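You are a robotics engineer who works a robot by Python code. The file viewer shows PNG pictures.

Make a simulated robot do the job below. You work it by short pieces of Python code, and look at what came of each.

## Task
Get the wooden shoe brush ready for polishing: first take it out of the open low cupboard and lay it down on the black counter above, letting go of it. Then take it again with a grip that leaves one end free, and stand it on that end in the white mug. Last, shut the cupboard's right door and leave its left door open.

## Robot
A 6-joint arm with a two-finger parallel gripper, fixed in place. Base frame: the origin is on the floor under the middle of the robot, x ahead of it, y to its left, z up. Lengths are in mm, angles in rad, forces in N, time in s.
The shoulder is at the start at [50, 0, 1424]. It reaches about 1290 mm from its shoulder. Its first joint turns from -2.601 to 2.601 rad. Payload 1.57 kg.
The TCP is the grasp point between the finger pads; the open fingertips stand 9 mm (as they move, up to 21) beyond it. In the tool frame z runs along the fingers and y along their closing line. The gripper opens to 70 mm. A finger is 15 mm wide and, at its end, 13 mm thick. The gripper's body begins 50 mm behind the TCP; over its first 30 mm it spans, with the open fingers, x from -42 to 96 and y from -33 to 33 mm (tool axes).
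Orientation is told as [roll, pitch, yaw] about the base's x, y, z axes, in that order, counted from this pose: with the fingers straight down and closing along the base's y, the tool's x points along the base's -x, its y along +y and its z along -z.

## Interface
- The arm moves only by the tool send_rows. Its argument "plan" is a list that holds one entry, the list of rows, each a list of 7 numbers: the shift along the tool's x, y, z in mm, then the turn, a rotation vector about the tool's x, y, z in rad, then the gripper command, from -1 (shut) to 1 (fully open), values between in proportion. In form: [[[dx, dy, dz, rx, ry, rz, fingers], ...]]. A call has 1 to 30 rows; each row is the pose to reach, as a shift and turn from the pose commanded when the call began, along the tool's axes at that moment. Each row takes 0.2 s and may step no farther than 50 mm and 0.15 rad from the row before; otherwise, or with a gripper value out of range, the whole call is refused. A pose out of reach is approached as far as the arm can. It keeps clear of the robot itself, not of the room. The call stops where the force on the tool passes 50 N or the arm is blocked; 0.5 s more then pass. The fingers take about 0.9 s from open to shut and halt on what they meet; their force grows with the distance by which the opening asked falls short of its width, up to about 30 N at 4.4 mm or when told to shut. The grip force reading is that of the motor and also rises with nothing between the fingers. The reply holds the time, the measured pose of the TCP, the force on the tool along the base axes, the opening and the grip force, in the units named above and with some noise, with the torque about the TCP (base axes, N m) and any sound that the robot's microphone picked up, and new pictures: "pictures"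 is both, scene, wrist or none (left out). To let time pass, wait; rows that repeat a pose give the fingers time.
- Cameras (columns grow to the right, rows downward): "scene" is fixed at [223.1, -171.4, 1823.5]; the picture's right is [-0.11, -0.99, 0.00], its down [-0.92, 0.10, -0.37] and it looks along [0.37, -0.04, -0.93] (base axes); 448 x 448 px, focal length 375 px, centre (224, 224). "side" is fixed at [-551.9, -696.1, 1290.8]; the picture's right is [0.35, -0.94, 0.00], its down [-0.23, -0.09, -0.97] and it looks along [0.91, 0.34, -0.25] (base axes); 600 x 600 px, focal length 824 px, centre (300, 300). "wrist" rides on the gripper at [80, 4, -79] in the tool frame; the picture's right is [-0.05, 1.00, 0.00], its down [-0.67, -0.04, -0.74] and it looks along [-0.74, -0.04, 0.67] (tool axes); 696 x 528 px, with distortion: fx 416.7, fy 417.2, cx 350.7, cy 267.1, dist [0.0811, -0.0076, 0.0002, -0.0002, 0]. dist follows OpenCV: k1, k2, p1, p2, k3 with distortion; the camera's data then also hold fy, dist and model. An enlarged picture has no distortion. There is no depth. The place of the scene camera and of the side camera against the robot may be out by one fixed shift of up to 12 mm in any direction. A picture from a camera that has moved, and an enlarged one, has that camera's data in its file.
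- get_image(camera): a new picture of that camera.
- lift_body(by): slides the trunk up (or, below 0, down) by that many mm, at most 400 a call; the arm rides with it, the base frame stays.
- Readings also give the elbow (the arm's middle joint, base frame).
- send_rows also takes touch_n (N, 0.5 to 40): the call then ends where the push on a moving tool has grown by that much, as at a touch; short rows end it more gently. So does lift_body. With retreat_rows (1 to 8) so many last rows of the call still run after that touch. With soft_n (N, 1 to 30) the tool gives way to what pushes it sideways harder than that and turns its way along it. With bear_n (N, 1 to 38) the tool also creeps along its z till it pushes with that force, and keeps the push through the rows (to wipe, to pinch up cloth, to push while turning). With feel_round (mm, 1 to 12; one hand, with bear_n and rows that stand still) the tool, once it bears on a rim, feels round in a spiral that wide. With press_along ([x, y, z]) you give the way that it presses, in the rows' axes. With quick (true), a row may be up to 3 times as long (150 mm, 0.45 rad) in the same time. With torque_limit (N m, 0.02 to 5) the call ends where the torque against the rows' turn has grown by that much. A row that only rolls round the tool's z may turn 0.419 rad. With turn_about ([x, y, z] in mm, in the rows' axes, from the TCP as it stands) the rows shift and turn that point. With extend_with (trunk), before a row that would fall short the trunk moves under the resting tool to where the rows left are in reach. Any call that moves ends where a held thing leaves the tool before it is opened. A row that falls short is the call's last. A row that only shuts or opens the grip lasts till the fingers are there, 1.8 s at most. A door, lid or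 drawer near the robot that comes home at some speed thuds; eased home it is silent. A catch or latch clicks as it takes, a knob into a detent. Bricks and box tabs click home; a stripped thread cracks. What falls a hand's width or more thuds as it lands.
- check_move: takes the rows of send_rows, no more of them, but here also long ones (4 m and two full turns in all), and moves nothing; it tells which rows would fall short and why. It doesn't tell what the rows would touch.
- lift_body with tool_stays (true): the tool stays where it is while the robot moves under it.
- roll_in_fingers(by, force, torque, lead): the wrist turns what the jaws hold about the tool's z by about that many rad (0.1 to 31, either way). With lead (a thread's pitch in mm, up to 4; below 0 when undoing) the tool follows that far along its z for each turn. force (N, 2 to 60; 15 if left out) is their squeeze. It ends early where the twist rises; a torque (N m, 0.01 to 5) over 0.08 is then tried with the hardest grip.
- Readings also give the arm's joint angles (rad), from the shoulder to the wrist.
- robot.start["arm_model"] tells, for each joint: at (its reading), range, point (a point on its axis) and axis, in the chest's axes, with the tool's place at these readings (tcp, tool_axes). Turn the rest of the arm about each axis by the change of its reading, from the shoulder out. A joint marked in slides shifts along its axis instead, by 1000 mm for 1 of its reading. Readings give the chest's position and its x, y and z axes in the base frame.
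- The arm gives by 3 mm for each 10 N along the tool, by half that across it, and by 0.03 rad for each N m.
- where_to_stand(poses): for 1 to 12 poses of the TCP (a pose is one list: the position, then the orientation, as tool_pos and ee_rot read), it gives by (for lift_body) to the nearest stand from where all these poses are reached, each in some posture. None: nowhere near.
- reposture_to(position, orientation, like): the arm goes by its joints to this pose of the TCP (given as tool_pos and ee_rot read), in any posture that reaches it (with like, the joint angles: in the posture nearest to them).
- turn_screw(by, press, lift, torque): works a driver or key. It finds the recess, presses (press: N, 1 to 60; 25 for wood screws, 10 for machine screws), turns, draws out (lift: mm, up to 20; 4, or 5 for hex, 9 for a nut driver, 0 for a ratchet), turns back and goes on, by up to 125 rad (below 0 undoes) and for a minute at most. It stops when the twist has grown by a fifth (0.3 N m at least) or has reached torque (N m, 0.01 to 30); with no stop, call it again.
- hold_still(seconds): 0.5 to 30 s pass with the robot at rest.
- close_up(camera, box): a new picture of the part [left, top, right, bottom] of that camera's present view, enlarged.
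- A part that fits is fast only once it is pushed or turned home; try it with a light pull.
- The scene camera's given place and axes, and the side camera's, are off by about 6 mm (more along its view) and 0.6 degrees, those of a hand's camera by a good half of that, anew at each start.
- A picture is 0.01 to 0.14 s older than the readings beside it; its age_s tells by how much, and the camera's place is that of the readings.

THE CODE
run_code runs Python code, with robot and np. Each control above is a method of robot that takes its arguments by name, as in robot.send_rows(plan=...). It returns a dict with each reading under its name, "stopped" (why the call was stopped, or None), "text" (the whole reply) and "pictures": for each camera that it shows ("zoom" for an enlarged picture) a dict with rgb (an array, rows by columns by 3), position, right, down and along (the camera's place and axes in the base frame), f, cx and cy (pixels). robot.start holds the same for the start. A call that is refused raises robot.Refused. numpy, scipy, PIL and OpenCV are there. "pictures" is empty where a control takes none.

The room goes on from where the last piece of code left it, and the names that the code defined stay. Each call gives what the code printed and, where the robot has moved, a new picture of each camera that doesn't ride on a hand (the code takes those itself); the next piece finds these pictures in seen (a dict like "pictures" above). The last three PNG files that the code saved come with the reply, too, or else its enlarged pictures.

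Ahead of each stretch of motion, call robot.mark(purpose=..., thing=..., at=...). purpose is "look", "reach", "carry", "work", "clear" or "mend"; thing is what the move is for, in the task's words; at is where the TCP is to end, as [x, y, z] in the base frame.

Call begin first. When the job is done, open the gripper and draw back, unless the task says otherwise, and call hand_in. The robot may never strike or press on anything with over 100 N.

Request:
begin()

```text
The code runs in /workdir/runs/start0.
time_s: 0.0
tool_pos: [630.8, -238.8, 1237.3]
ee_rot: [-0.002, 0.0, 0.001]
wrist_force: [-0.6, -0.3, -0.3]
moment: [0.01, 0.05, -0.01]
width: 69.5
gripper_force: 0.0
joint angles: [0.391, 0.0, 0.089, 0.059, 0.0, -1.571, -0.391]
elbow: [539.1, -200.7, 1425.3]
trunk travel left (down, up): [-919.0, 51.0]
chest position: [0.8, -0.5, 1424.2]
chest axes: [[1.0, -0.0002, -0.0001], [0.0002, 1.0, 0.0], [0.0001, 0.0, 1.0]]
at 0 s; pictures: scene, side
```

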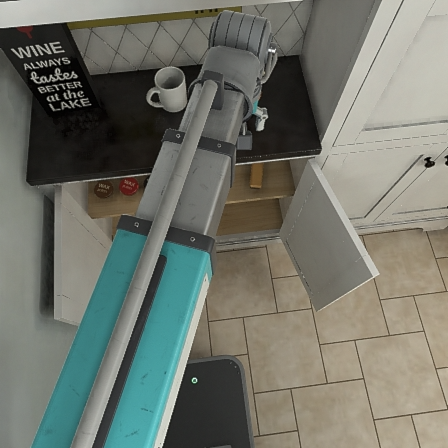

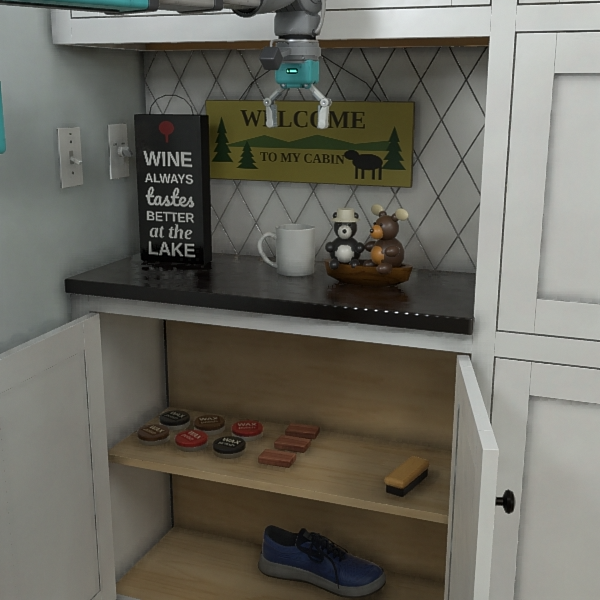

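```python
import json
s=robot.start
print({k:v for k,v in s.items() if k not in('pictures','text')})
for c,p in s['pictures'].items(): print(c,{k:v for k,v in p.items() if k!='rgb'})
from PIL import Image
def sv(p,n): Image.fromarray(p['rgb']).save(n)
r=robot.close_up(camera='side',box=[360,420,460,520]); z1=r['pictures']['zoom']; sv(z1,'a.png'); print({k:v for k,v in z1.items() if k!='rgb'}, z1['rgb'].shape)
r=robot.close_up(camera='scene',box=[220,130,300,210]); z2=r['pictures']['zoom']; sv(z2,'b.png'); print({k:v for k,v in z2.items() if k!='rgb'}, z2['rgb'].shape)
r=robot.get_image(camera='wrist'); w0=r['pictures']['wrist']; sv(w0,'c.png'); print({k:v for k,v in w0.items() if k!='rgb'})
```

```text
{'stopped': None, 'time_s': 0.0, 'tool_pos': [630.8, -238.8, 1237.3], 'ee_rot': [-0.002, 0.0, 0.001], 'wrist_force': [-0.6, -0.3, -0.3], 'moment': [0.01, 0.05, -0.01], 'width': 69.5, 'gripper_force': 0.0, 'joint angles': [0.391, 0.0, 0.089, 0.059, 0.0, -1.571, -0.391], 'elbow': [539.1, -200.7, 1425.3], 'trunk travel left (down, up)': [-919.0, 51.0], 'chest position': [0.8, -0.5, 1424.2], 'chest axes': [[1.0, -0.0002, -0.0001], [0.0002, 1.0, 0.0], [0.0001, 0.0, 1.0]], 'arm_model': {'at': [0.39026, 0.0, 0.08954, 0.05882, 0.0, -1.5708, -0.39026], 'range': [[-2.56563, 2.56563], [0.0, 0.0], [0.0, 0.31416], [0.0, 0.31416], [-2.86234, 2.86234], [-2.00713, 2.00713], [-3.00197, 3.00197]], 'point': [[49.9, 0.0, -109.8], [49.9, 0.0, 0.2], [465.6, -171.1, 0.2], [538.6, -201.1, 0.2], [538.6, -201.1, 0.2], [631.1, -239.1, 0.2], [631.1, -239.1, -64.8]], 'axis': [[0.0001, 0.0, -1.0], [0.0, 0.0, 0.0], [0.9248, -0.3805, 0.0001], [0.9248, -0.3805, 0.0001], [0.9248, -0.3805, 0.0001], [-0.3805, -0.9248, 0.0], [0.0001, -0.0001, -1.0]], 'slides': [False, False, True, True, False, False, False],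 'tcp': [631.1, -239.1, -185.9], 'tool_axes': [[-1.0, 0.0002, -0.0001], [0.0002, 1.0, -0.0001], [0.0001, -0.0001, -1.0]]}}
scene {'position': array([ 223.1, -171.4, 1823.5]), 'right': array([-0.1101, -0.9939,  0.    ]), 'down': array([-0.9236,  0.1023, -0.3695]), 'along': array([ 0.3672, -0.0407, -0.9292]), 'f': 374.8, 'cx': 224.0, 'cy': 224.0, 'age_s': 0.041}
wrist {'position': array([ 551.4, -236.5, 1317.3]), 'right': array([5.360e-02, 9.986e-01, 2.000e-04]), 'down': array([ 0.6666, -0.0359,  0.7445]), 'along': array([ 0.7435, -0.0397, -0.6675]), 'f': 416.7, 'cx': 350.7, 'cy': 267.1, 'fy': 417.2, 'dist': array([ 0.0811, -0.0076,  0.0002, -0.0002,  0.    ]), 'model': 'radial', 'age_s': 0.026}
side {'position': array([-551.9, -696.1, 1290.8]), 'right': array([ 0.3526, -0.9358,  0.    ]), 'down': array([-0.2346, -0.0884, -0.9681]), 'along': array([ 0.9059,  0.3414, -0.2507]), 'f': 824.2, 'cx': 300.0, 'cy': 300.0, 'age_s': 0.027}
{'position': array([-551.9, -696.1, 1290.8]), 'right': array([ 0.3526, -0.9358,  0.    ]), 'down': array([-0.2346, -0.0884, -0.9681]), 'along': array([ 0.9059,  0.3414, -0.2507]), 'f': 4945.5, 'cx': -360.0, 'cy': -720.0, 'age_s': 0.027} (600, 600, 3)
{'position': array([ 223.1, -171.4, 1823.5]), 'right': array([-0.1101, -0.9939,  0.    ]), 'down': array([-0.9236,  0.1023, -0.3695]), 'along': array([ 0.3672, -0.0407, -0.9292]), 'f': 2098.8, 'cx': 22.4, 'cy': 526.4, 'age_s': 0.041} (448, 448, 3)
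{'position': array([ 551.4, -236.5, 1317.3]), 'right': array([5.360e-02, 9.986e-01, 2.000e-04]), 'down': array([ 0.6666, -0.0359,  0.7445]), 'along': array([ 0.7435, -0.0397, -0.6675]), 'f': 416.7, 'cx': 350.7, 'cy': 267.1, 'fy': 417.2, 'dist': array([ 0.0811, -0.0076,  0.0002, -0.0002,  0.    ]), 'model': 'radial', 'age_s': 0.026}
at 0 s; pictures: a.png, b.png, c.png
```

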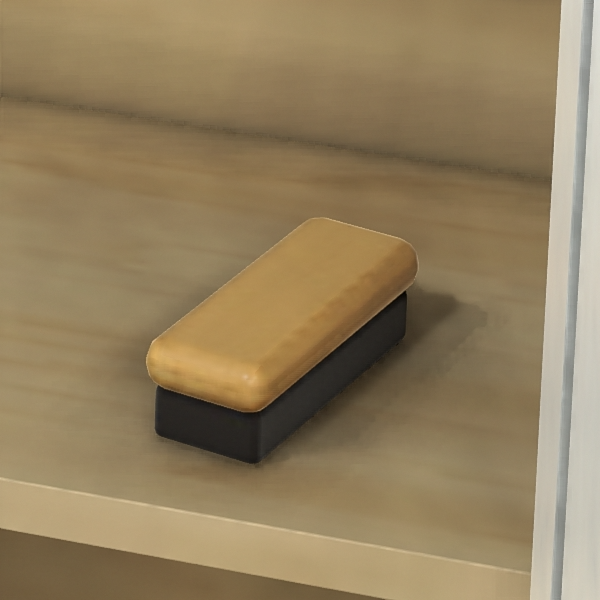

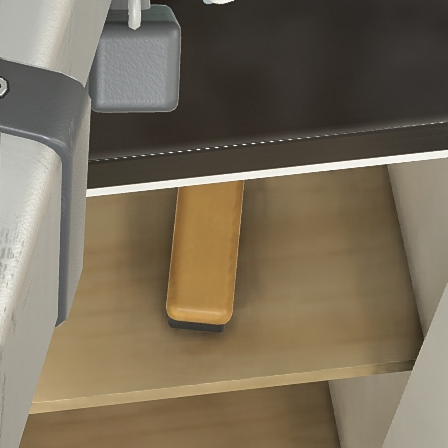

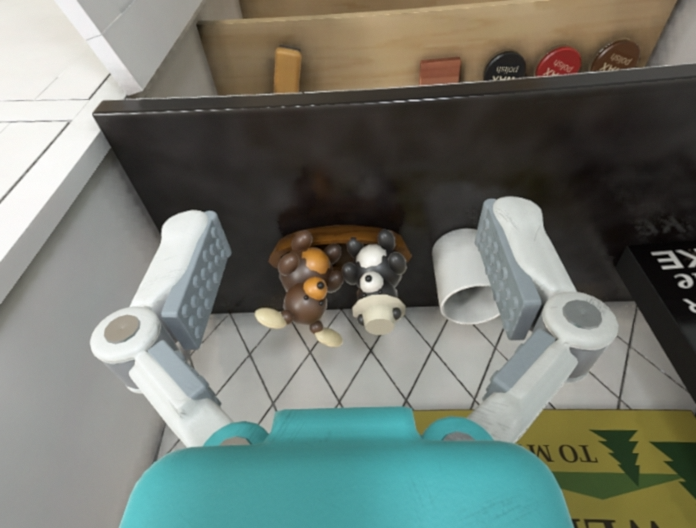

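```python
import cv2
from scipy.spatial.transform import Rotation as Rot
def ray(p,u,v):
    if 'dist' in p:
        K=np.array([[p['f'],0,p['cx']],[0,p.get('fy',p['f']),p['cy']],[0,0,1]])
        x,y=cv2.undistortPoints(np.array([[[u,v]]],float),K,np.array(p['dist'],float))[0,0]
    else: x,y=(u-p['cx'])/p['f'],(v-p['cy'])/p['f']
    d=np.array(p['right'])*x+np.array(p['down'])*y+np.array(p['along'])
    return np.array(p['position'],float),d/np.linalg.norm(d)
def tri(*obs):
    A=np.zeros((3,3));b=np.zeros(3);R=[]
    for p,u,v in obs:
        o,d=ray(p,u,v);M=np.eye(3)-np.outer(d,d);A+=M;b+=M@o;R.append((o,M))
    X=np.linalg.solve(A,b)
    return X.round(1),[round(float(np.linalg.norm(M@(X-o))),1) for o,M in R]
def onp(p,u,v,val,ax=2):
    o,d=ray(p,u,v);return (o+d*(val-o[ax])/d[ax]).round(1)
def proj(p,X):
    q=np.array(X,float)-p['position'];x,y,z=q@p['right'],q@p['down'],q@p['along']
    x/=z;y/=z
    if 'dist' in p:
        k1,k2,p1,p2,k3=p['dist'];r2=x*x+y*y;k=1+k1*r2+k2*r2*r2
        x,y=x*k+2*p1*x*y+p2*(r2+2*x*x),y*k+p1*(r2+2*y*y)+2*p2*x*y
    return np.array([x*p['f']+p['cx'],y*p.get('fy',p['f'])+p['cy']]).round(1)
sc0,sd0=s['pictures']['scene'],s['pictures']['side']
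def zoom(cam,box,n):
    z=robot.close_up(camera=cam,box=box)['pictures']['zoom'];sv(z,n);return z
print('brush bottom FR',tri((z1,259,464),(z2,223,332)))
print('brush bottom FL',tri((z1,156,436),(z2,168,326)))
print('brush top FR',tri((z1,258,365),(z2,226,311)))
print('brush top FL',tri((z1,160,341),(z2,172,306)))
print('counter FR top',tri((sd0,472,318),(sc0,321,148),(w0,93,114)))
print('counter FL top',tri((sd0,65,279),(sc0,26,180)))
z3=zoom('side',[240,190,420,370],'a.png')
z4=zoom('scene',[130,50,210,130],'b.png')
z5=zoom('wrist',[180,0,380,150],'c.png')
```

```text
brush bottom FR (array([ 860.5, -378.2,  530.2]), [3.2, 3.2])
brush bottom FL (array([ 870.2, -341.7,  528.3]), [3.0, 3.0])
brush top FR (array([ 858.6, -377. ,  565.4]), [3.0, 3.0])
brush top FL (array([ 867.7, -342.2,  563.1]), [2.5, 2.5])
counter FR top (array([ 762.9, -502.5,  925.4]), [1.6, 11.3, 10.1])
counter FL top (array([769. , 304.6, 922.3]), [5.4, 5.4])
at 0 s; pictures: a.png, b.png, c.png
```

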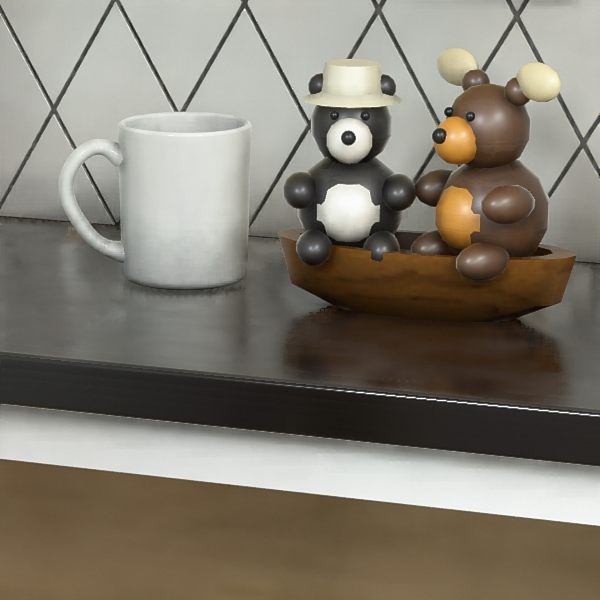

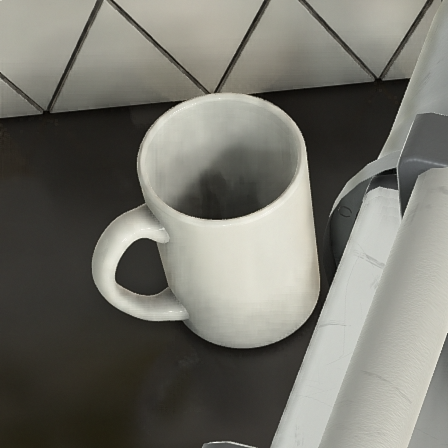

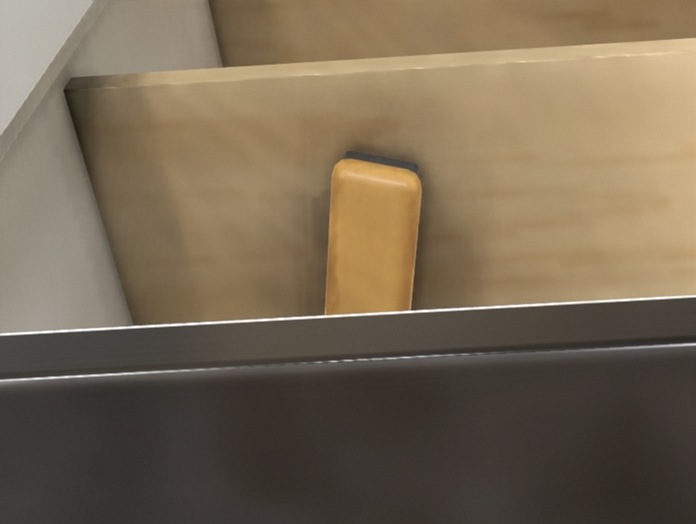

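```python
print('brush bottom FR',tri((z1,259,464),(z2,223,332),(z5,347,151)), tri((z1,259,464),(z5,347,151)))
print('brush bottom FL',tri((z1,156,436),(z2,168,326),(z5,418,164)), tri((z1,156,436),(z5,418,164)))
for zz in (529,):
    for n,u,v in (('FL',156,436),('FR',259,464),('BR',406,338)): print(n,onp(z1,u,v,zz))
for n,u,v in (('FL',160,341),('FR',258,365),('BR',404,240),('BL',318,218)): print('top',n,onp(z1,u,v,565))
for n,u,v in (('L0',166,310),('L1',177,187),('R0',232,314),('R1',244,182)): print('sc',n,onp(z2,u,v,556))
for n,u,v in (('R0',332,172),('R1',325,314),('L0',422,184),('L1',412,310)): print('wr',n,onp(z5,u,v,556))
print('mug rim',tri((z3,185,123),(z4,220,158)))
print('rim side',onp(z3,118,124,1023),onp(z3,252,124,1023))
print('rim scene',[onp(z4,u,v,1023) for u,v in ((137,165),(304,150),(222,93),(220,224))])
print('shelf front',onp(z1,0,477,529),onp(z1,528,572,529),onp(z2,32,402,529),onp(z2,415,360,529),onp(z5,65,91,529),onp(z5,690,55,529))
z6=zoom('side',[420,300,600,480],'a.png')
z7=zoom('scene',[260,140,400,320],'b.png')
z8=zoom('side',[220,0,380,160],'c.png')
```

```text
brush bottom FR (array([ 847.6, -377.8,  536.9]), [1.4, 10.2, 9.2]) (array([ 838.6, -377.5,  538.9]), [2.8, 2.8])
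brush bottom FL (array([ 856.4, -342.1,  535.9]), [1.5, 10.4, 9.3]) (array([ 846.6, -342.4,  538.4]), [2.3, 2.3])
FL [ 866.1 -339.8  529. ]
FR [ 859.5 -375.4  529. ]
BR [ 962.9 -400.7  529. ]
top FL [ 861.5 -341.4  565. ]
top FR [ 856.3 -374.7  565. ]
top BR [ 961.9 -398.8  565. ]
top BL [ 968.4 -368.   565. ]
sc L0 [ 870.1 -341.   556. ]
sc L1 [ 964.3 -361.6  556. ]
sc R0 [ 862.2 -385.   556. ]
sc R1 [ 963.2 -408.4  556. ]
wr R0 [ 840.4 -381.   556. ]
wr R1 [ 911.7 -398.   556. ]
wr L0 [ 848.5 -337.3  556. ]
wr L1 [ 912.  -351.6  556. ]
mug rim (array([ 986.8, -105.7, 1016.3]), [0.8, 0.8])
rim side [ 933.3  -84.7 1023. ] [ 961.2 -158.7 1023. ]
rim scene [array([ 980. ,  -65.3, 1023. ]), array([ 980.3, -146.5, 1023. ]), array([1020.5, -108.8, 1023. ]), array([ 939.6, -103.3, 1023. ])]
shelf front [ 822.1 -300.5  529. ] [ 821.5 -468.8  529. ] [ 824.4 -244.6  529. ] [ 827.  -509.1  529. ] [ 805.7 -510.3  529. ] [ 806.1 -202.9  529. ]
at 0 s; pictures: a.png, b.png, c.png
```

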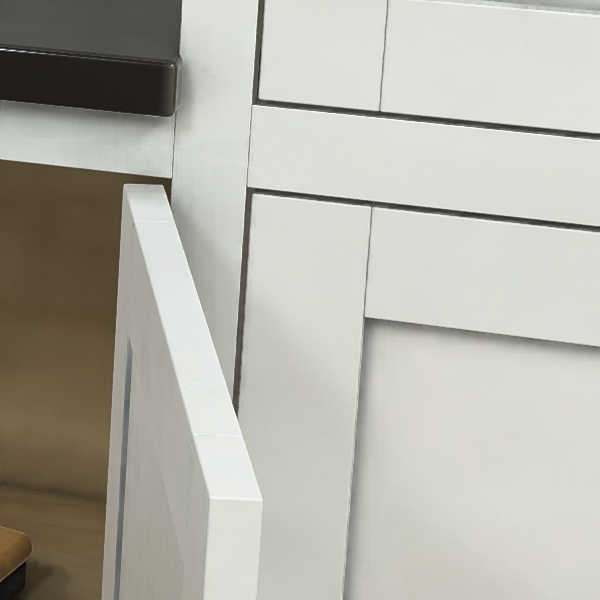

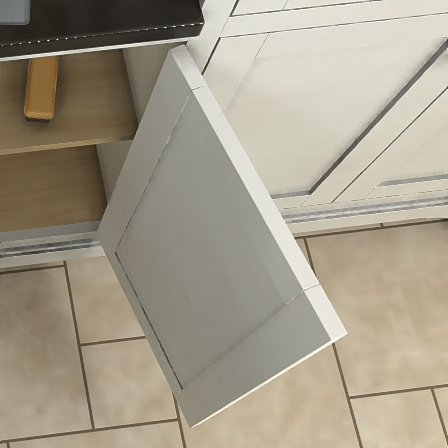

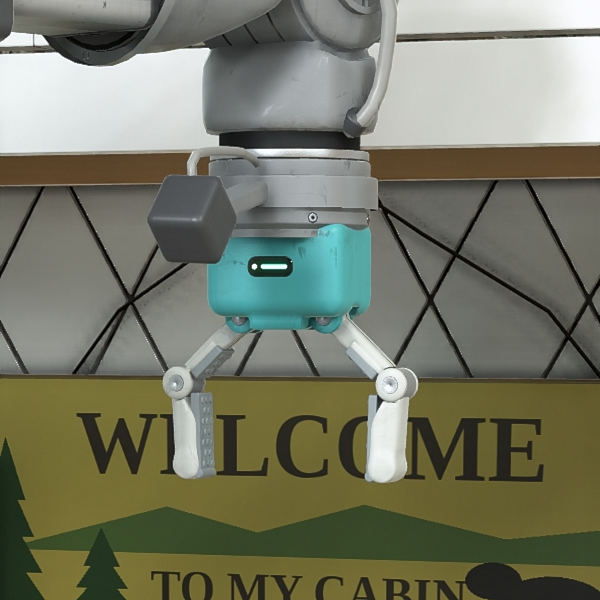

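```python
print('tips mid predicted in z8',proj(z8,[630.8,-238.8,1228.3]),' seen (290,479)')
print('cam predicted',proj(z8,w0['position']))
print('door free top inner',tri((z6,210,498),(z7,333,341)))
print('door free top outer',tri((z6,262,501),(z7,347,333)))
print('door hinge top inner',tri((z6,124,185),(z7,170,50)))
print('door hinge top outer',tri((z6,163,185),(z7,186,45)))
print('counter corner',tri((z6,176,62),(z7,203,24)), 'bottom',onp(z6,172,117,765,0))
print('opening top',onp(z6,172,178,788,0),onp(z6,0,160,788,0))
print('upper cab bottom',onp(sd0,488,37,788,0),onp(sd0,55,43,788,0))
print('back wall', onp(z4,48,114,922),onp(z4,378,81,922),onp(z3,0,217,922),onp(z3,590,263,922))
print('knob',[onp(sd0,508,502,x,0) for x in (420,440,788)])
print('sign',onp(sd0,204,269,922),onp(sd0,140,264,922),onp(sc0,103,113,922),onp(sc0,52,123,922))
print('bears',tri((z3,352,62),(w0,379,326)),tri((z3,540,80),(w0,268,318)))
for rows in ([[0,0,100,0,0,0,1]],[[0,0,600,0,0,0,1]]):
    try: print(robot.check_move(plan=[rows])['text'])
    except Exception as e: print('ERR',e)
print(robot.where_to_stand(poses=[[900,-372,556,0,-0.5,-0.22]])['text'])
z9=zoom('side',[450,460,550,560],'a.png')
z10=zoom('side',[0,0,340,340],'b.png')
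z11=zoom('scene',[150,0,310,160],'c.png')
```

```text
tips mid predicted in z8 [272.8 485.1]  seen (290,479)
cam predicted [189.6 251. ]
door free top inner (array([ 410.1, -581.3,  858.8]), [6.0, 6.0])
door free top outer (array([ 417.3, -599.2,  857.3]), [5.8, 5.8])
door hinge top inner (array([ 780.2, -482. ,  853.8]), [4.8, 4.8])
door hinge top outer (array([ 783.8, -501.4,  855.2]), [5.3, 5.3])
counter corner (array([ 770.6, -504.6,  922.7]), [3.2, 3.2]) bottom [ 765.  -502.1  894.2]
opening top [ 788.  -500.4  855.2] [ 788.  -412.1  854.7]
upper cab bottom [ 788.  -498.9 1364.3] [ 788.   295.7 1369.2]
back wall [1116.7   -4.6  922. ] [1120.2 -187.7  922. ] [1111.9   75.8  922. ] [1109.6 -331.2  922. ]
knob [array([ 420. , -609.5,  784.9]), array([ 440. , -607.7,  774.5]), array([ 788. , -576.6,  593.3])]
sign [951.7  84.8 922. ] [948.1 236.3 922. ] [966.8 103.4 922. ] [947.5 250.  922. ]
bears (array([ 928.4, -228.1, 1066.6]), [2.3, 2.3]) (array([ 908.1, -343.1, 1065.5]), [1.3, 1.3])
would fall short: row 1 (row 1: the arm can't take that pose from this posture; short by 99.0 mm and 0.0 rad; the last pose is in reach with the trunk moved by -100.0 mm; with extend_with the robot looks for a place from which the rows are in reach)
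would fall short: row 1 (row 1: the arm can't take that pose from this posture; short by 599.0 mm and 0.0 rad; the last pose is in reach with the trunk moved by -600.0 mm; with extend_with the robot looks for a place from which the rows are in reach)
by: None
at 0 s; pictures: scene, side, a.png, b.png, c.png
```

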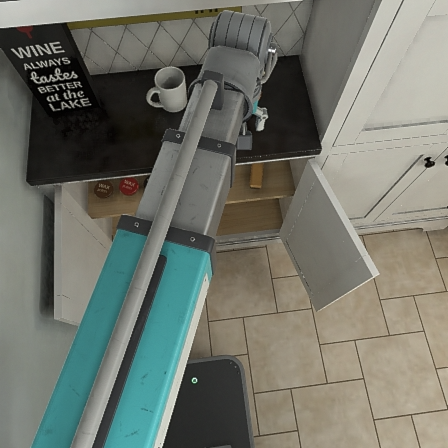

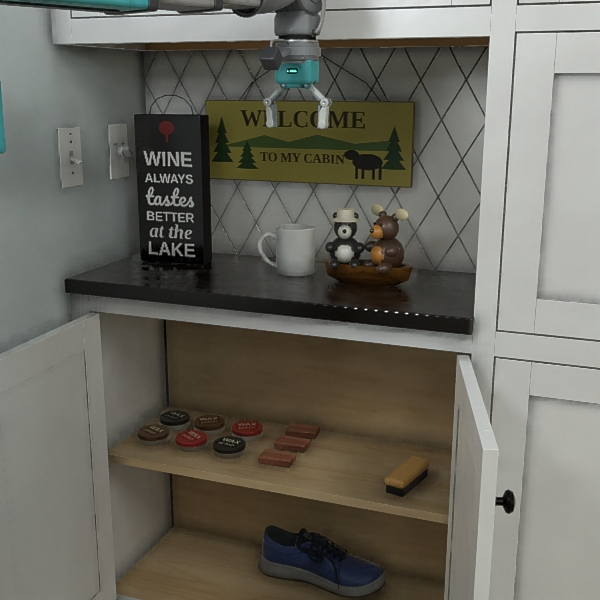

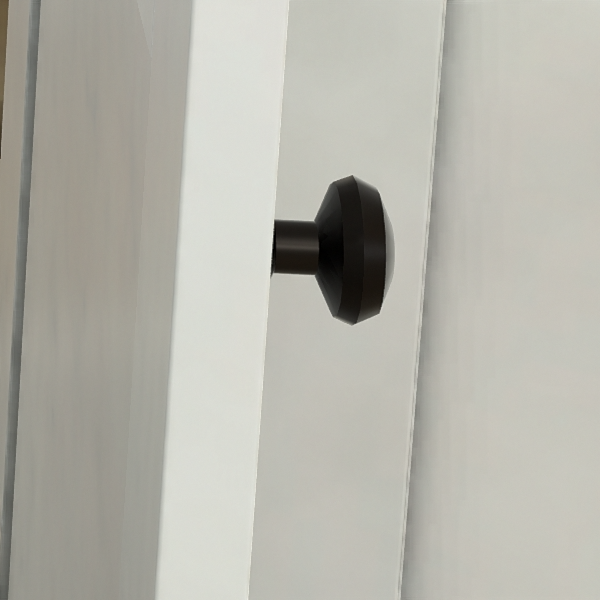

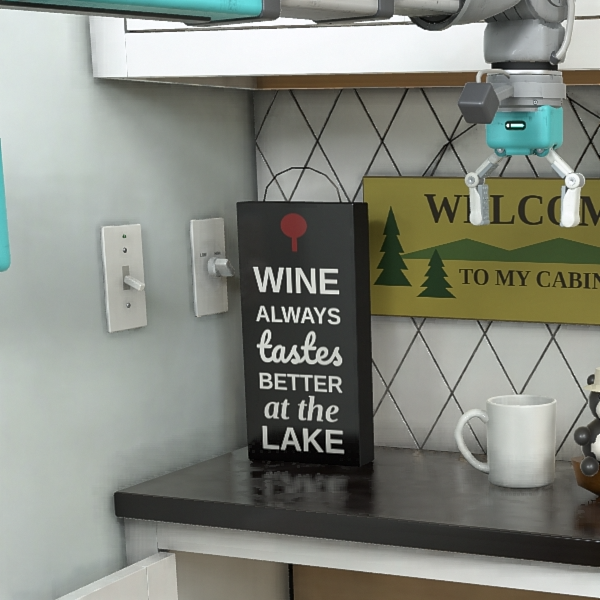

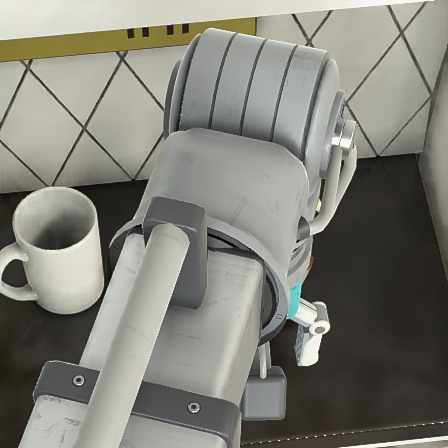

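```python
def Rx(a): return Rot.from_rotvec([a,0,0]).as_matrix()
def Ry(a): return Rot.from_rotvec([0,a,0]).as_matrix()
def Rz(a): return Rot.from_rotvec([0,0,a]).as_matrix()
RD=np.diag([-1.,1,-1]); S0=np.array([50.2,-0.1,0]); L=186.1; r0=480.1
def fk(q,h):
    q1,r,q5,q6,q7=q
    R=Rz(-q1)@Rx(q5)@Ry(-q6)@Rx(q7)@Ry(np.pi/2)
    W=S0+Rz(-q1)@[r,0,0]+[0,0,h]
    return W+L*R[:,2],R
def ik(P,R):
    W=np.array(P,float)-L*R[:,2]; d=W-S0
    q1=-np.arctan2(d[1],d[0]); r=np.hypot(d[0],d[1])
    a,b,c=Rot.from_matrix(Rz(q1)@R@Ry(-np.pi/2)).as_euler('XYX')
    return np.array([q1,r,a,-b,c]),W[2]
def pose(r): return np.array(r['tool_pos'],float),Rot.from_euler('xyz',r['ee_rot']).as_matrix()@RD
def qof(r):
    j=r['joint angles'];return np.array([j[0],r0+1000*(j[2]+j[3]),j[4],j[5],j[6]])
def show(r): print({k:r.get(k) for k in ('stopped','time_s','tool_pos','ee_rot','wrist_force','moment','width','gripper_force','joint angles','chest position')}, [l for l in r['text'].split('\n') if 'sound' in l.lower() or 'heard' in l.lower()])
def wrist(n=None):
    p=robot.get_image(camera='wrist')['pictures']['wrist']
    if n: sv(p,n)
    return p
print(ik(*pose(s)),qof(s))
Rg=Rz(np.radians(-12.5))@Ry(np.radians(-20))@RD
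print(Rg[:,2],ik([905,-372,560],Rg))
robot.mark(purpose='reach',thing='wooden shoe brush',at=[905,-372,562])
r=robot.lift_body(by=-400);show(r);last=r
w1=wrist('a.png')
print({k:v for k,v in w1.items() if k!='rgb'})
print(proj(w1,[905,-372,560]))
```

```text
(array([ 3.89512898e-01,  6.27611399e+02, -1.84942824e-03, -1.57003500e+00,
       -3.90512194e-01]), np.float64(1423.399627800124)) [ 3.910e-01  6.281e+02  0.000e+00 -1.571e+00 -3.910e-01]
[ 0.3339129  -0.07402671 -0.93969262] (array([ 4.24350197e-01,  8.69804876e+02,  7.43768137e-02, -1.22942892e+00,
       -2.19009421e-01]), np.float64(734.8767967282575))
{'stopped': None, 'time_s': 4.9, 'tool_pos': [632.0, -238.7, 838.3], 'ee_rot': [-0.002, 0.0, 0.001], 'wrist_force': [-0.3, -0.5, 0.7], 'moment': [-0.01, 0.05, 0.0], 'width': 69.5, 'gripper_force': 0.0, 'joint angles': [0.389, 0.0, 0.089, 0.059, 0.0, -1.571, -0.389], 'chest position': [0.6, -0.7, 1024.3]} []
{'position': array([ 552. , -235. ,  916.9]), 'right': array([5.390e-02, 9.986e-01, 5.000e-04]), 'down': array([ 0.665 , -0.0362,  0.746 ]), 'along': array([ 0.7449, -0.0398, -0.666 ]), 'f': 416.7, 'cx': 350.7, 'cy': 267.1, 'fy': 417.2, 'dist': array([ 0.0811, -0.0076,  0.0002, -0.0002,  0.    ]), 'model': 'radial', 'age_s': 0.034}
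[253.1 245.1]
at 5 s; pictures: scene, side, a.png
```

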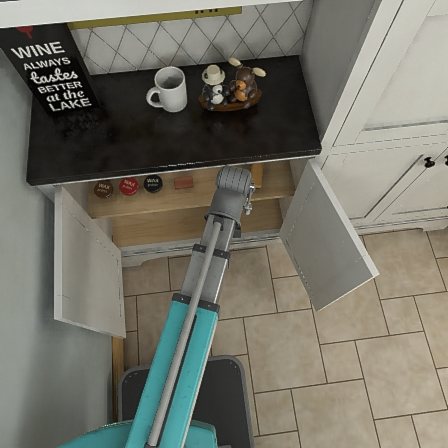

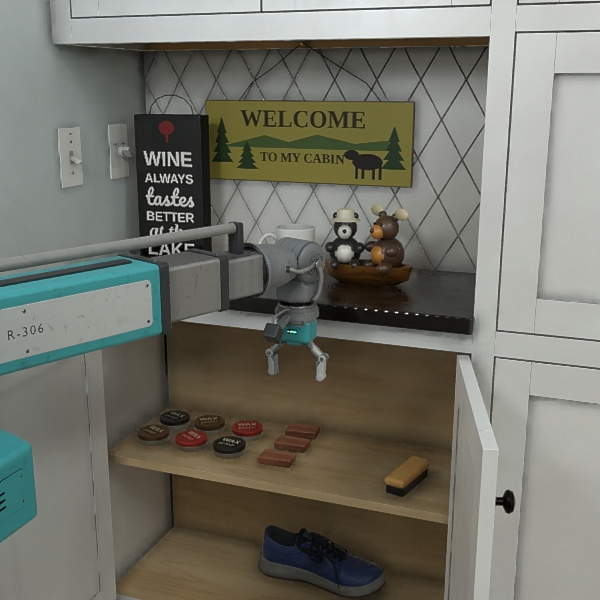

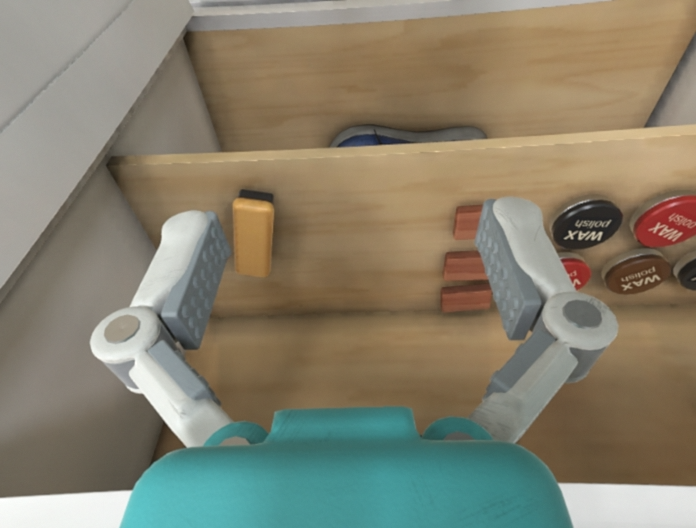

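```python
z12=zoom('wrist',[174,174,334,294],'a.png')
z13=zoom('scene',[135,45,275,185],'b.png')
z14=zoom('side',[190,210,370,390],'c.png')
sc1,sd1=seen['scene'],seen['side']
```

```text
at 5 s; pictures: a.png, b.png, c.png
```

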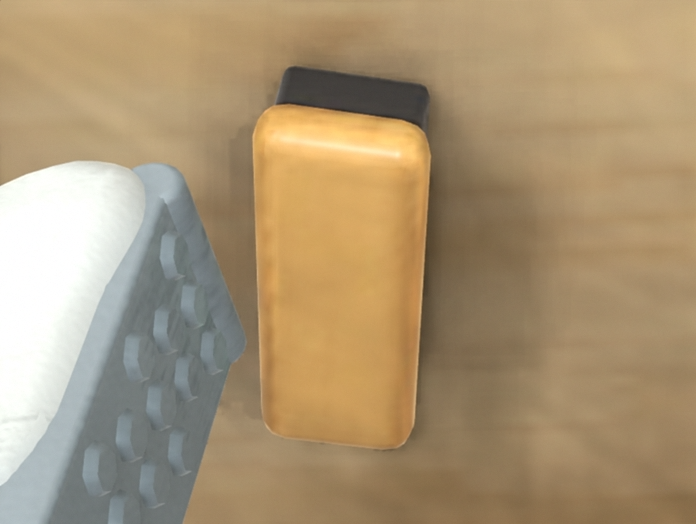

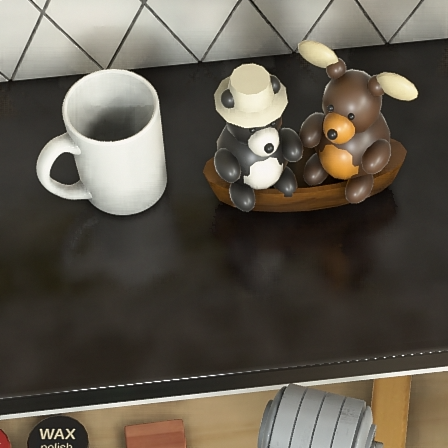

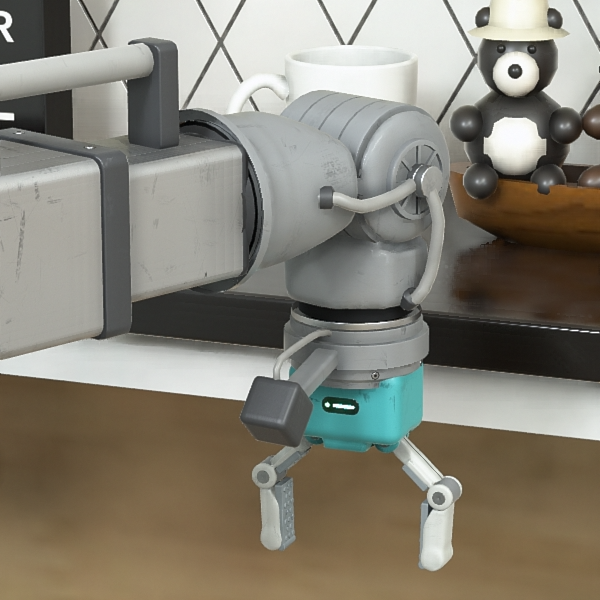

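```python
from scipy.optimize import least_squares
def camname(p):
    if np.allclose(p['position'],sc0['position']): return 'scene'
    if np.allclose(p['position'],sd0['position']): return 'side'
    return 'wrist'
def corr(p,c=None):
    c=CAL if c is None else c
    n=camname(p);i={'scene':0,'side':6,'wrist':12}[n]
    M=np.stack([p['right'],p['down'],p['along']],1)
    M2=M@Rot.from_rotvec(c[i+3:i+6]).as_matrix()
    q=dict(p);q['position']=p['position']+M@c[i:i+3]+(c[18:21] if n!='wrist' else 0)
    q['right'],q['down'],q['along']=M2.T
    return q
OBS={
'bFR':[(z1,259,464),(z2,223,332),(z5,347,151),(z12,287,66)],
'bFL':[(z1,156,436),(z2,168,326),(z5,418,164),(z12,429,86)],
'dfi':[(z6,210,498),(z7,333,341)],'dfo':[(z6,262,501),(z7,347,333)],
'dhi':[(z6,124,185),(z7,170,50)],'dho':[(z6,163,185),(z7,186,45)],
'cFR':[(z6,178,62),(z7,204,24),(w0,93,114)],
'cFL':[(sd0,65,279),(sc0,26,180)],
'shelfFR':[(z2,416,360),(z5,65,91),(w1,108,166)],
'hat':[(z3,352,62),(z13,250,77),(w0,379,326)],
'antR':[(z3,540,81),(z13,397,86),(w0,269,318)],
'antL':[(z3,457,66),(z13,317,53),(w0,329,338)],
'nose1':[(z3,348,138),(z13,268,148),(w0,368,285)],
'nose2':[(z3,439,136),(z13,332,134),(w0,321,284)],
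'mug':[(z3,185,123),(z4,220,158),(w0,472,306)],
}
KNOWN=[(z8,290,479,[630.8,-238.8,1228.3]),(z14,353,559,[632,-238.7,829.3])]
def res1(p,u,v,X,c):
    q=corr(p,c);o,d=ray(q,u,v);e=X-o;D=np.linalg.norm(e);e=e/D-d
    sg=np.hypot({'scene':0.5/375,'side':0.5/824,'wrist':0.8/417}[camname(p)],0.8/D)
    return [e@q['right']/sg,e@q['down']/sg]
def BA():
    global CAL,PT
    names=list(OBS)
    sig=np.array([3.5,3.5,6,.007,.007,.007]*2+[2,2,3.5,.004,.004,.004]+[6,6,6])
    def f(x):
        c=x[:21];out=list(c/sig)
        for i,n in enumerate(names):
            for p,u,v in OBS[n]: out+=res1(p,u,v,x[21+3*i:24+3*i],c)
        for p,u,v,X in KNOWN: out+=res1(p,u,v,np.array(X),c)
        return np.array(out)
    x0=np.concatenate([np.zeros(21)]+[tri(*OBS[n])[0] for n in names])
    so=least_squares(f,x0,x_scale=np.r_[sig,np.ones(3*len(names))*5],loss='soft_l1',f_scale=2)
    CAL=so.x[:21];C=np.sqrt(np.diag(np.linalg.inv(so.jac.T@so.jac)))
    PT={n:so.x[21+3*i:24+3*i] for i,n in enumerate(names)}
    print('cost',so.cost,'cal',CAL.round(4))
    for i,n in enumerate(names): print(n,PT[n].round(1),C[21+3*i:24+3*i].round(1),tri(*[(corr(p),u,v) for p,u,v in OBS[n]])[1])
np.set_printoptions(suppress=True,linewidth=160)
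BA()
```

```text
cost 20.508170996827687 cal [-1.3046  0.2152 12.787  -0.0059  0.0004  0.0122 -0.1515 -0.48   -4.4346  0.0029 -0.0016 -0.0013  1.1145  0.2145 -0.7841 -0.0031  0.0038 -0.0015 -0.5509
  2.638  -6.8668]
bFR [ 843.  -373.5  534.7] [4.6 1.9 3.4] [0.9, 0.8, 1.2, 0.7]
bFL [ 851.9 -337.9  533.7] [4.7 1.9 3.5] [0.5, 1.0, 1.3, 0.7]
dfi [ 403.1 -573.4  854.8] [3.8 2.  2.4] [0.4, 0.4]
dfo [ 409.9 -591.2  853.4] [3.9 2.  2.4] [0.0, 0.0]
dhi [ 764.  -476.2  854.3] [4.3 1.8 2.2] [0.7, 0.7]
dho [ 767.3 -495.2  855.6] [4.4 1.8 2.2] [1.1, 1.1]
cFR [ 755.3 -499.7  922.3] [3.6 1.7 1.9] [1.3, 1.2, 0.8]
cFL [759.2 299.1 922.9] [5.1 3.8 3. ] [0.8, 0.8]
shelfFR [ 805.8 -501.7  538. ] [4.9 3.6 5.7] [2.6, 3.1, 0.5]
hat [ 932.7 -223.3 1065.4] [4.6 1.9 2.1] [0.4, 1.2, 1.2]
antR [ 911.8 -338.4 1064.1] [4.1 1.7 1.9] [0.5, 0.7, 0.9]
antL [ 954.3 -279.4 1063.7] [4.6 1.8 2. ] [0.5, 0.3, 0.4]
nose1 [ 899.8 -232.9 1028.6] [4.8 1.8 2.1] [1.5, 2.9, 4.1]
nose2 [ 898.7 -284.8 1031.8] [4.1 1.7 2. ] [0.3, 0.9, 1.1]
mug [ 963.3 -109.4 1019.1] [5.  2.3 2.4] [0.3, 1.0, 0.9]
at 5 s; pictures: none, as the robot has not moved
```

```python
def sd_rbox(P,c,R,half,rad):
    q=np.abs((P-c)@R)-(half-rad)
    return np.linalg.norm(np.maximum(q,0),axis=-1)+np.minimum(q.max(-1),0)-rad
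def graze(p,u,v,c,R,half,rad):
    o,d=ray(corr(p),u,v);t=(c-o)@d+np.linspace(-90,90,721)
    return sd_rbox(o+t[:,None]*d,c,R,half,rad).min()
SIL=[(z1,[(146,362),(153,343),(200,305),(260,256),(305,221),(320,217),(360,226),(400,238),(416,254),(418,270),(410,287),(340,343),(270,404),(250,412),(200,400),(160,386)]),
(z12,[(253,140),(262,114),(285,104),(345,111),(405,121),(424,132),(431,158),(424,280),(415,415),(408,440),(390,448),(335,443),(282,437),(266,426),(261,405),(257,280)]),
(z2,[(177,190),(166,305),(172,318),(200,322),(224,323),(233,312),(243,190)]),
(z5,[(325,310),(332,175),(345,159),(380,164),(412,171),(422,186),(412,305)])]
def f(x):
    return [graze(p,u,v,x[:3],Rz(x[3]),x[4:7],x[7]) for p,l in SIL for u,v in l]
so=least_squares(f,[900,-368,560,-.22,60,22,9,6],diff_step=1e-4);B=so.x;print(B.round(3),np.abs(so.fun).max())
c1=corr(z1)
print([onp(c1,u,v,534.2) for u,v in ((156,436),(259,464),(406,338))])
print('rim',[onp(corr(z4),u,v,1019) for u,v in ((137,165),(304,150),(222,93),(220,224))])
print('mug base front',onp(corr(z4),245,349,922.5),onp(corr(z3),185,289,922.5))
print('boat',[onp(corr(z13),u,v,960) for u,v in ((204,170),(240,208),(300,197),(360,202),(407,150))])
```

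```text
[ 899.847 -368.112  560.523   -0.231   61.102   22.326    8.984    9.198] 1.1196115626407028
[array([ 851.6, -338.5,  534.2]), array([ 845. , -373.9,  534.2]), array([ 948.2, -398.6,  534.2])]
rim [array([ 963.6,  -69. , 1019. ]), array([ 962.7, -148.3, 1019. ]), array([1002.4, -112. , 1019. ]), array([ 923.9, -105.6, 1019. ])]
mug base front [ 928.2 -105.2  922.5] [ 942.5 -117.3  922.5]
boat [array([ 937.7, -180.5,  960. ]), array([ 893.7, -207.3,  960. ]), array([ 898.7, -259.8,  960. ]), array([ 887.1, -310.4,  960. ]), array([ 937. , -359.3,  960. ])]
at 5 s; pictures: none, as the robot has not moved
```

```python
def ease(n):
    t=np.arange(1,n+1)/n;return 0.5-0.5*np.cos(np.pi*t)
def bez(pts,t):
    pts=[np.array(p,float) for p in pts]
    while len(pts)>1: pts=[a*(1-t)+b*t for a,b in zip(pts,pts[1:])]
    return pts[0]
def torows(P0,R0,poses,g):
    gs=g if np.ndim(g) else [g]*len(poses)
    return [[*map(float,R0.T@(P-P0)),*map(float,Rot.from_matrix(R0.T@R).as_rotvec()),float(k)] for (P,R),k in zip(poses,gs)]
def path(P0,R0,xy,R1,n,via=()):
    h=(P0-L*R0[:,2])[2];rv=Rot.from_matrix(R0.T@R1).as_rotvec();out=[]
    for t in ease(n):
        R=R0@Rot.from_rotvec(rv*t).as_matrix();p=bez([P0[:2],*via,xy[:2]],t)
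        out.append((np.array([p[0],p[1],h+L*R[2,2]]),R))
    return out
def go(xy,R1,n,g,via=(),dry=False,**kw):
    global last
    P0,R0=pose(last);R1=R0 if R1 is None else R1
    ps=path(P0,R0,np.array(xy,float),R1,n,via);rows=torows(P0,R0,ps,g)
    if dry:
        print(robot.check_move(plan=[rows])['text']);return ps
    last=robot.send_rows(plan=[rows],**kw);show(last);return last
def lift(by,**kw):
    global last
    last=robot.lift_body(by=float(by),**kw);show(last);return last
def grip(g,n=1):
    global last
    last=robot.send_rows(plan=[[[0,0,0,0,0,0,g]]*n]);show(last);return last
yawb=-0.231;ab=np.array([np.cos(yawb),np.sin(yawb)]);cb=np.array([900,-368.])
Rg=Rz(yawb)@Ry(np.radians(-20))@RD
robot.mark(purpose='reach',thing='wooden shoe brush',at=[900,-368,563])
lift(738-1024.3)
go(cb-ab*115,Rg,10,1,via=[cb-ab*190],dry=True)
go(cb-ab*115,Rg,10,1,via=[cb-ab*190])
w2=wrist('a.png')
z15=zoom('wrist',[230,130,470,310],'b.png')
z16=zoom('side',[330,380,470,520],'c.png')
```

```text
{'stopped': None, 'time_s': 8.5, 'tool_pos': [631.3, -239.8, 551.7], 'ee_rot': [-0.002, 0.0, 0.001], 'wrist_force': [0.2, -0.9, 0.6], 'moment': [0.0, 0.02, 0.0], 'width': 69.5, 'gripper_force': 0.0, 'joint angles': [0.391, 0.0, 0.089, 0.059, 0.0, -1.571, -0.389], 'chest position': [0.4, -1.1, 737.8]} []
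every row is in reach
{'stopped': None, 'time_s': 10.7, 'tool_pos': [788.8, -341.7, 562.8], 'ee_rot': [0.003, -0.347, -0.238], 'wrist_force': [-0.1, 0.2, -0.6], 'moment': [-0.01, 0.02, -0.02], 'width': 69.5, 'gripper_force': 0.0, 'joint angles': [0.45, 0.0, 0.15, 0.12, 0.08, -1.232, -0.227], 'chest position': [0.4, -1.1, 738.2]} []
at 11 s; pictures: scene, side, a.png, b.png, c.png
```

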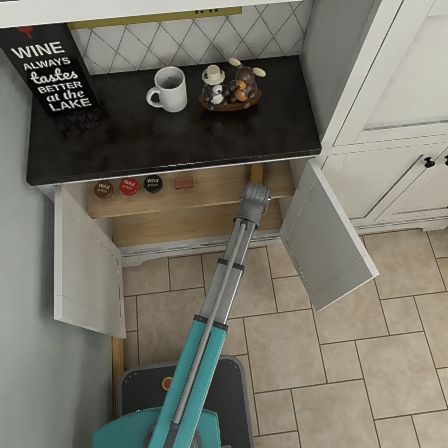

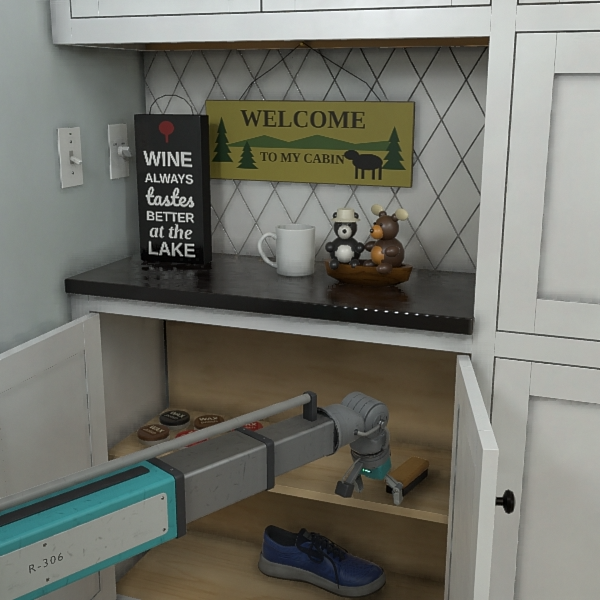

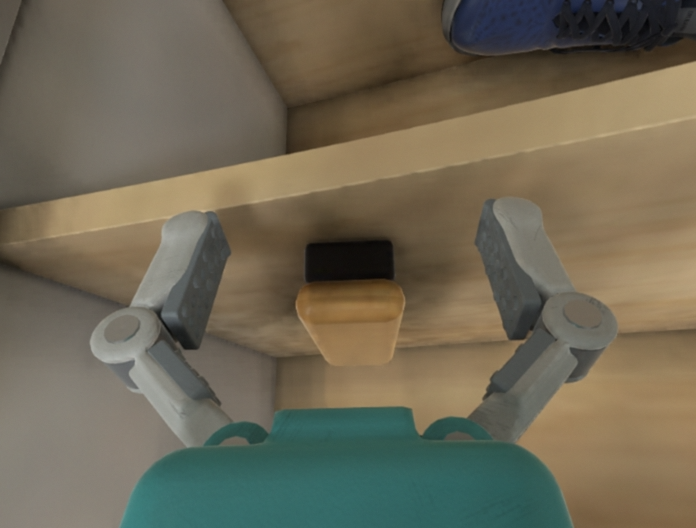

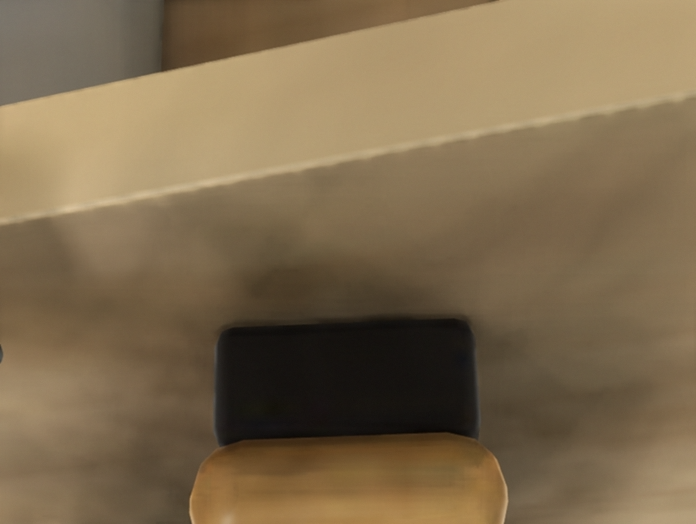

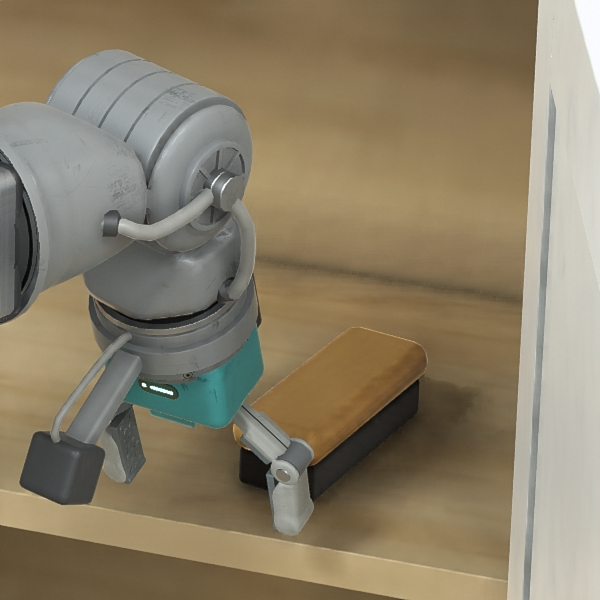

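```python
OBS['bFR'].append((z15,218,329));OBS['bFL'].append((z15,470,319))
OBS['bBR']=[(z1,406,338)]
del OBS['bBR']
BA()
SIL.append((z15,[(190,505),(200,463),(222,445),(345,436),(470,436),(497,458),(508,497)]))
SIL.append((w2,[(330,364),(360,365),(388,363),(310,335),(399,332)]))
so=least_squares(f,B,diff_step=1e-4);B=so.x;print(B.round(3),np.abs(so.fun).max())
P,R=pose(last);print('in brush axes',Rz(B[3]).T@(B[:3]-P))
print('tip mid',proj(corr(w2),P+9*R[:,2]),proj(corr(w2),P+9*R[:,2]+34.75*R[:,1]),proj(corr(w2),P+9*R[:,2]-34.75*R[:,1]))
```

```text
cost 22.03160480602411 cal [-1.4966  0.1894 13.0302 -0.0063  0.0015  0.0123 -0.3015 -0.7854 -5.8037  0.0014 -0.0007 -0.0019  2.2469  0.4383 -1.367  -0.0022  0.0009 -0.0014 -1.3136
  3.3426 -5.3402]
bFR [ 842.8 -375.   533.2] [3.1 1.7 1.9] [1.0, 0.8, 1.4, 1.2, 0.9]
bFL [ 852.  -339.   532.5] [3.3 1.6 2. ] [0.6, 1.0, 1.6, 1.1, 0.2]
dfi [ 402.  -574.1  855.1] [3.4 1.9 2.3] [0.4, 0.4]
dfo [ 408.9 -592.   853.8] [3.5 1.9 2.3] [0.0, 0.0]
dhi [ 763.7 -477.1  854.1] [3.6 1.7 2. ] [0.7, 0.7]
dho [ 767.  -496.1  855.4] [3.6 1.7 2. ] [1.1, 1.1]
cFR [ 754.7 -500.5  922.2] [2.8 1.6 1.7] [1.3, 1.0, 0.8]
cFL [759.5 299.6 921.7] [4.6 3.4 2.7] [1.0, 1.0]
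shelfFR [ 804.9 -502.4  538.1] [4.4 3.5 5.6] [2.6, 3.2, 0.7]
hat [ 933.2 -223.5 1065. ] [3.8 1.7 2. ] [0.4, 1.1, 1.2]
antR [ 912.  -338.9 1063.8] [3.3 1.6 1.8] [0.5, 0.7, 0.9]
antL [ 954.7 -279.8 1063.3] [3.7 1.7 1.9] [0.5, 0.3, 0.4]
nose1 [ 900.1 -233.2 1028.1] [4.1 1.7 2. ] [1.5, 2.9, 4.1]
nose2 [ 899.  -285.2 1031.5] [3.3 1.6 1.9] [0.3, 0.9, 1.1]
mug [ 964.  -109.5 1018.3] [4.  2.1 2.2] [0.3, 1.0, 0.8]
[ 899.724 -369.217  559.613   -0.23    60.976   22.406    9.162    8.867] 1.2500142473435405
in brush axes [114.2761745   -1.50101273  -3.18719557]
tip mid [345.1 224.7] [467.4 220. ] [225.3 228.7]
at 11 s; pictures: none, as the robot has not moved
```

```python
go([898.5,-368.5],Rg,8,1)
grip(-1)
w3=wrist('a.png')
z17=zoom('side',[330,380,470,520],'b.png')
```

```text
{'stopped': None, 'time_s': 12.6, 'tool_pos': [898.4, -367.2, 562.2], 'ee_rot': [0.005, -0.346, -0.23], 'wrist_force': [-0.5, -0.2, -0.8], 'moment': [0.01, 0.01, -0.02], 'width': 69.5, 'gripper_force': 0.0, 'joint angles': [0.422, 0.0, 0.206, 0.178, 0.072, -1.232, -0.208], 'chest position': [0.4, -1.1, 738.2]} []
{'stopped': None, 'time_s': 14.0, 'tool_pos': [899.5, -366.9, 562.2], 'ee_rot': [0.0, -0.35, -0.228], 'wrist_force': [0.7, -0.9, 3.1], 'moment': [0.02, -0.01, -0.01], 'width': 43.9, 'gripper_force': 29.5, 'joint angles': [0.422, 0.0, 0.206, 0.176, 0.072, -1.229, -0.206], 'chest position': [-0.4, 0.3, 739.1]} []
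at 14 s; pictures: scene, side, a.png, b.png
```

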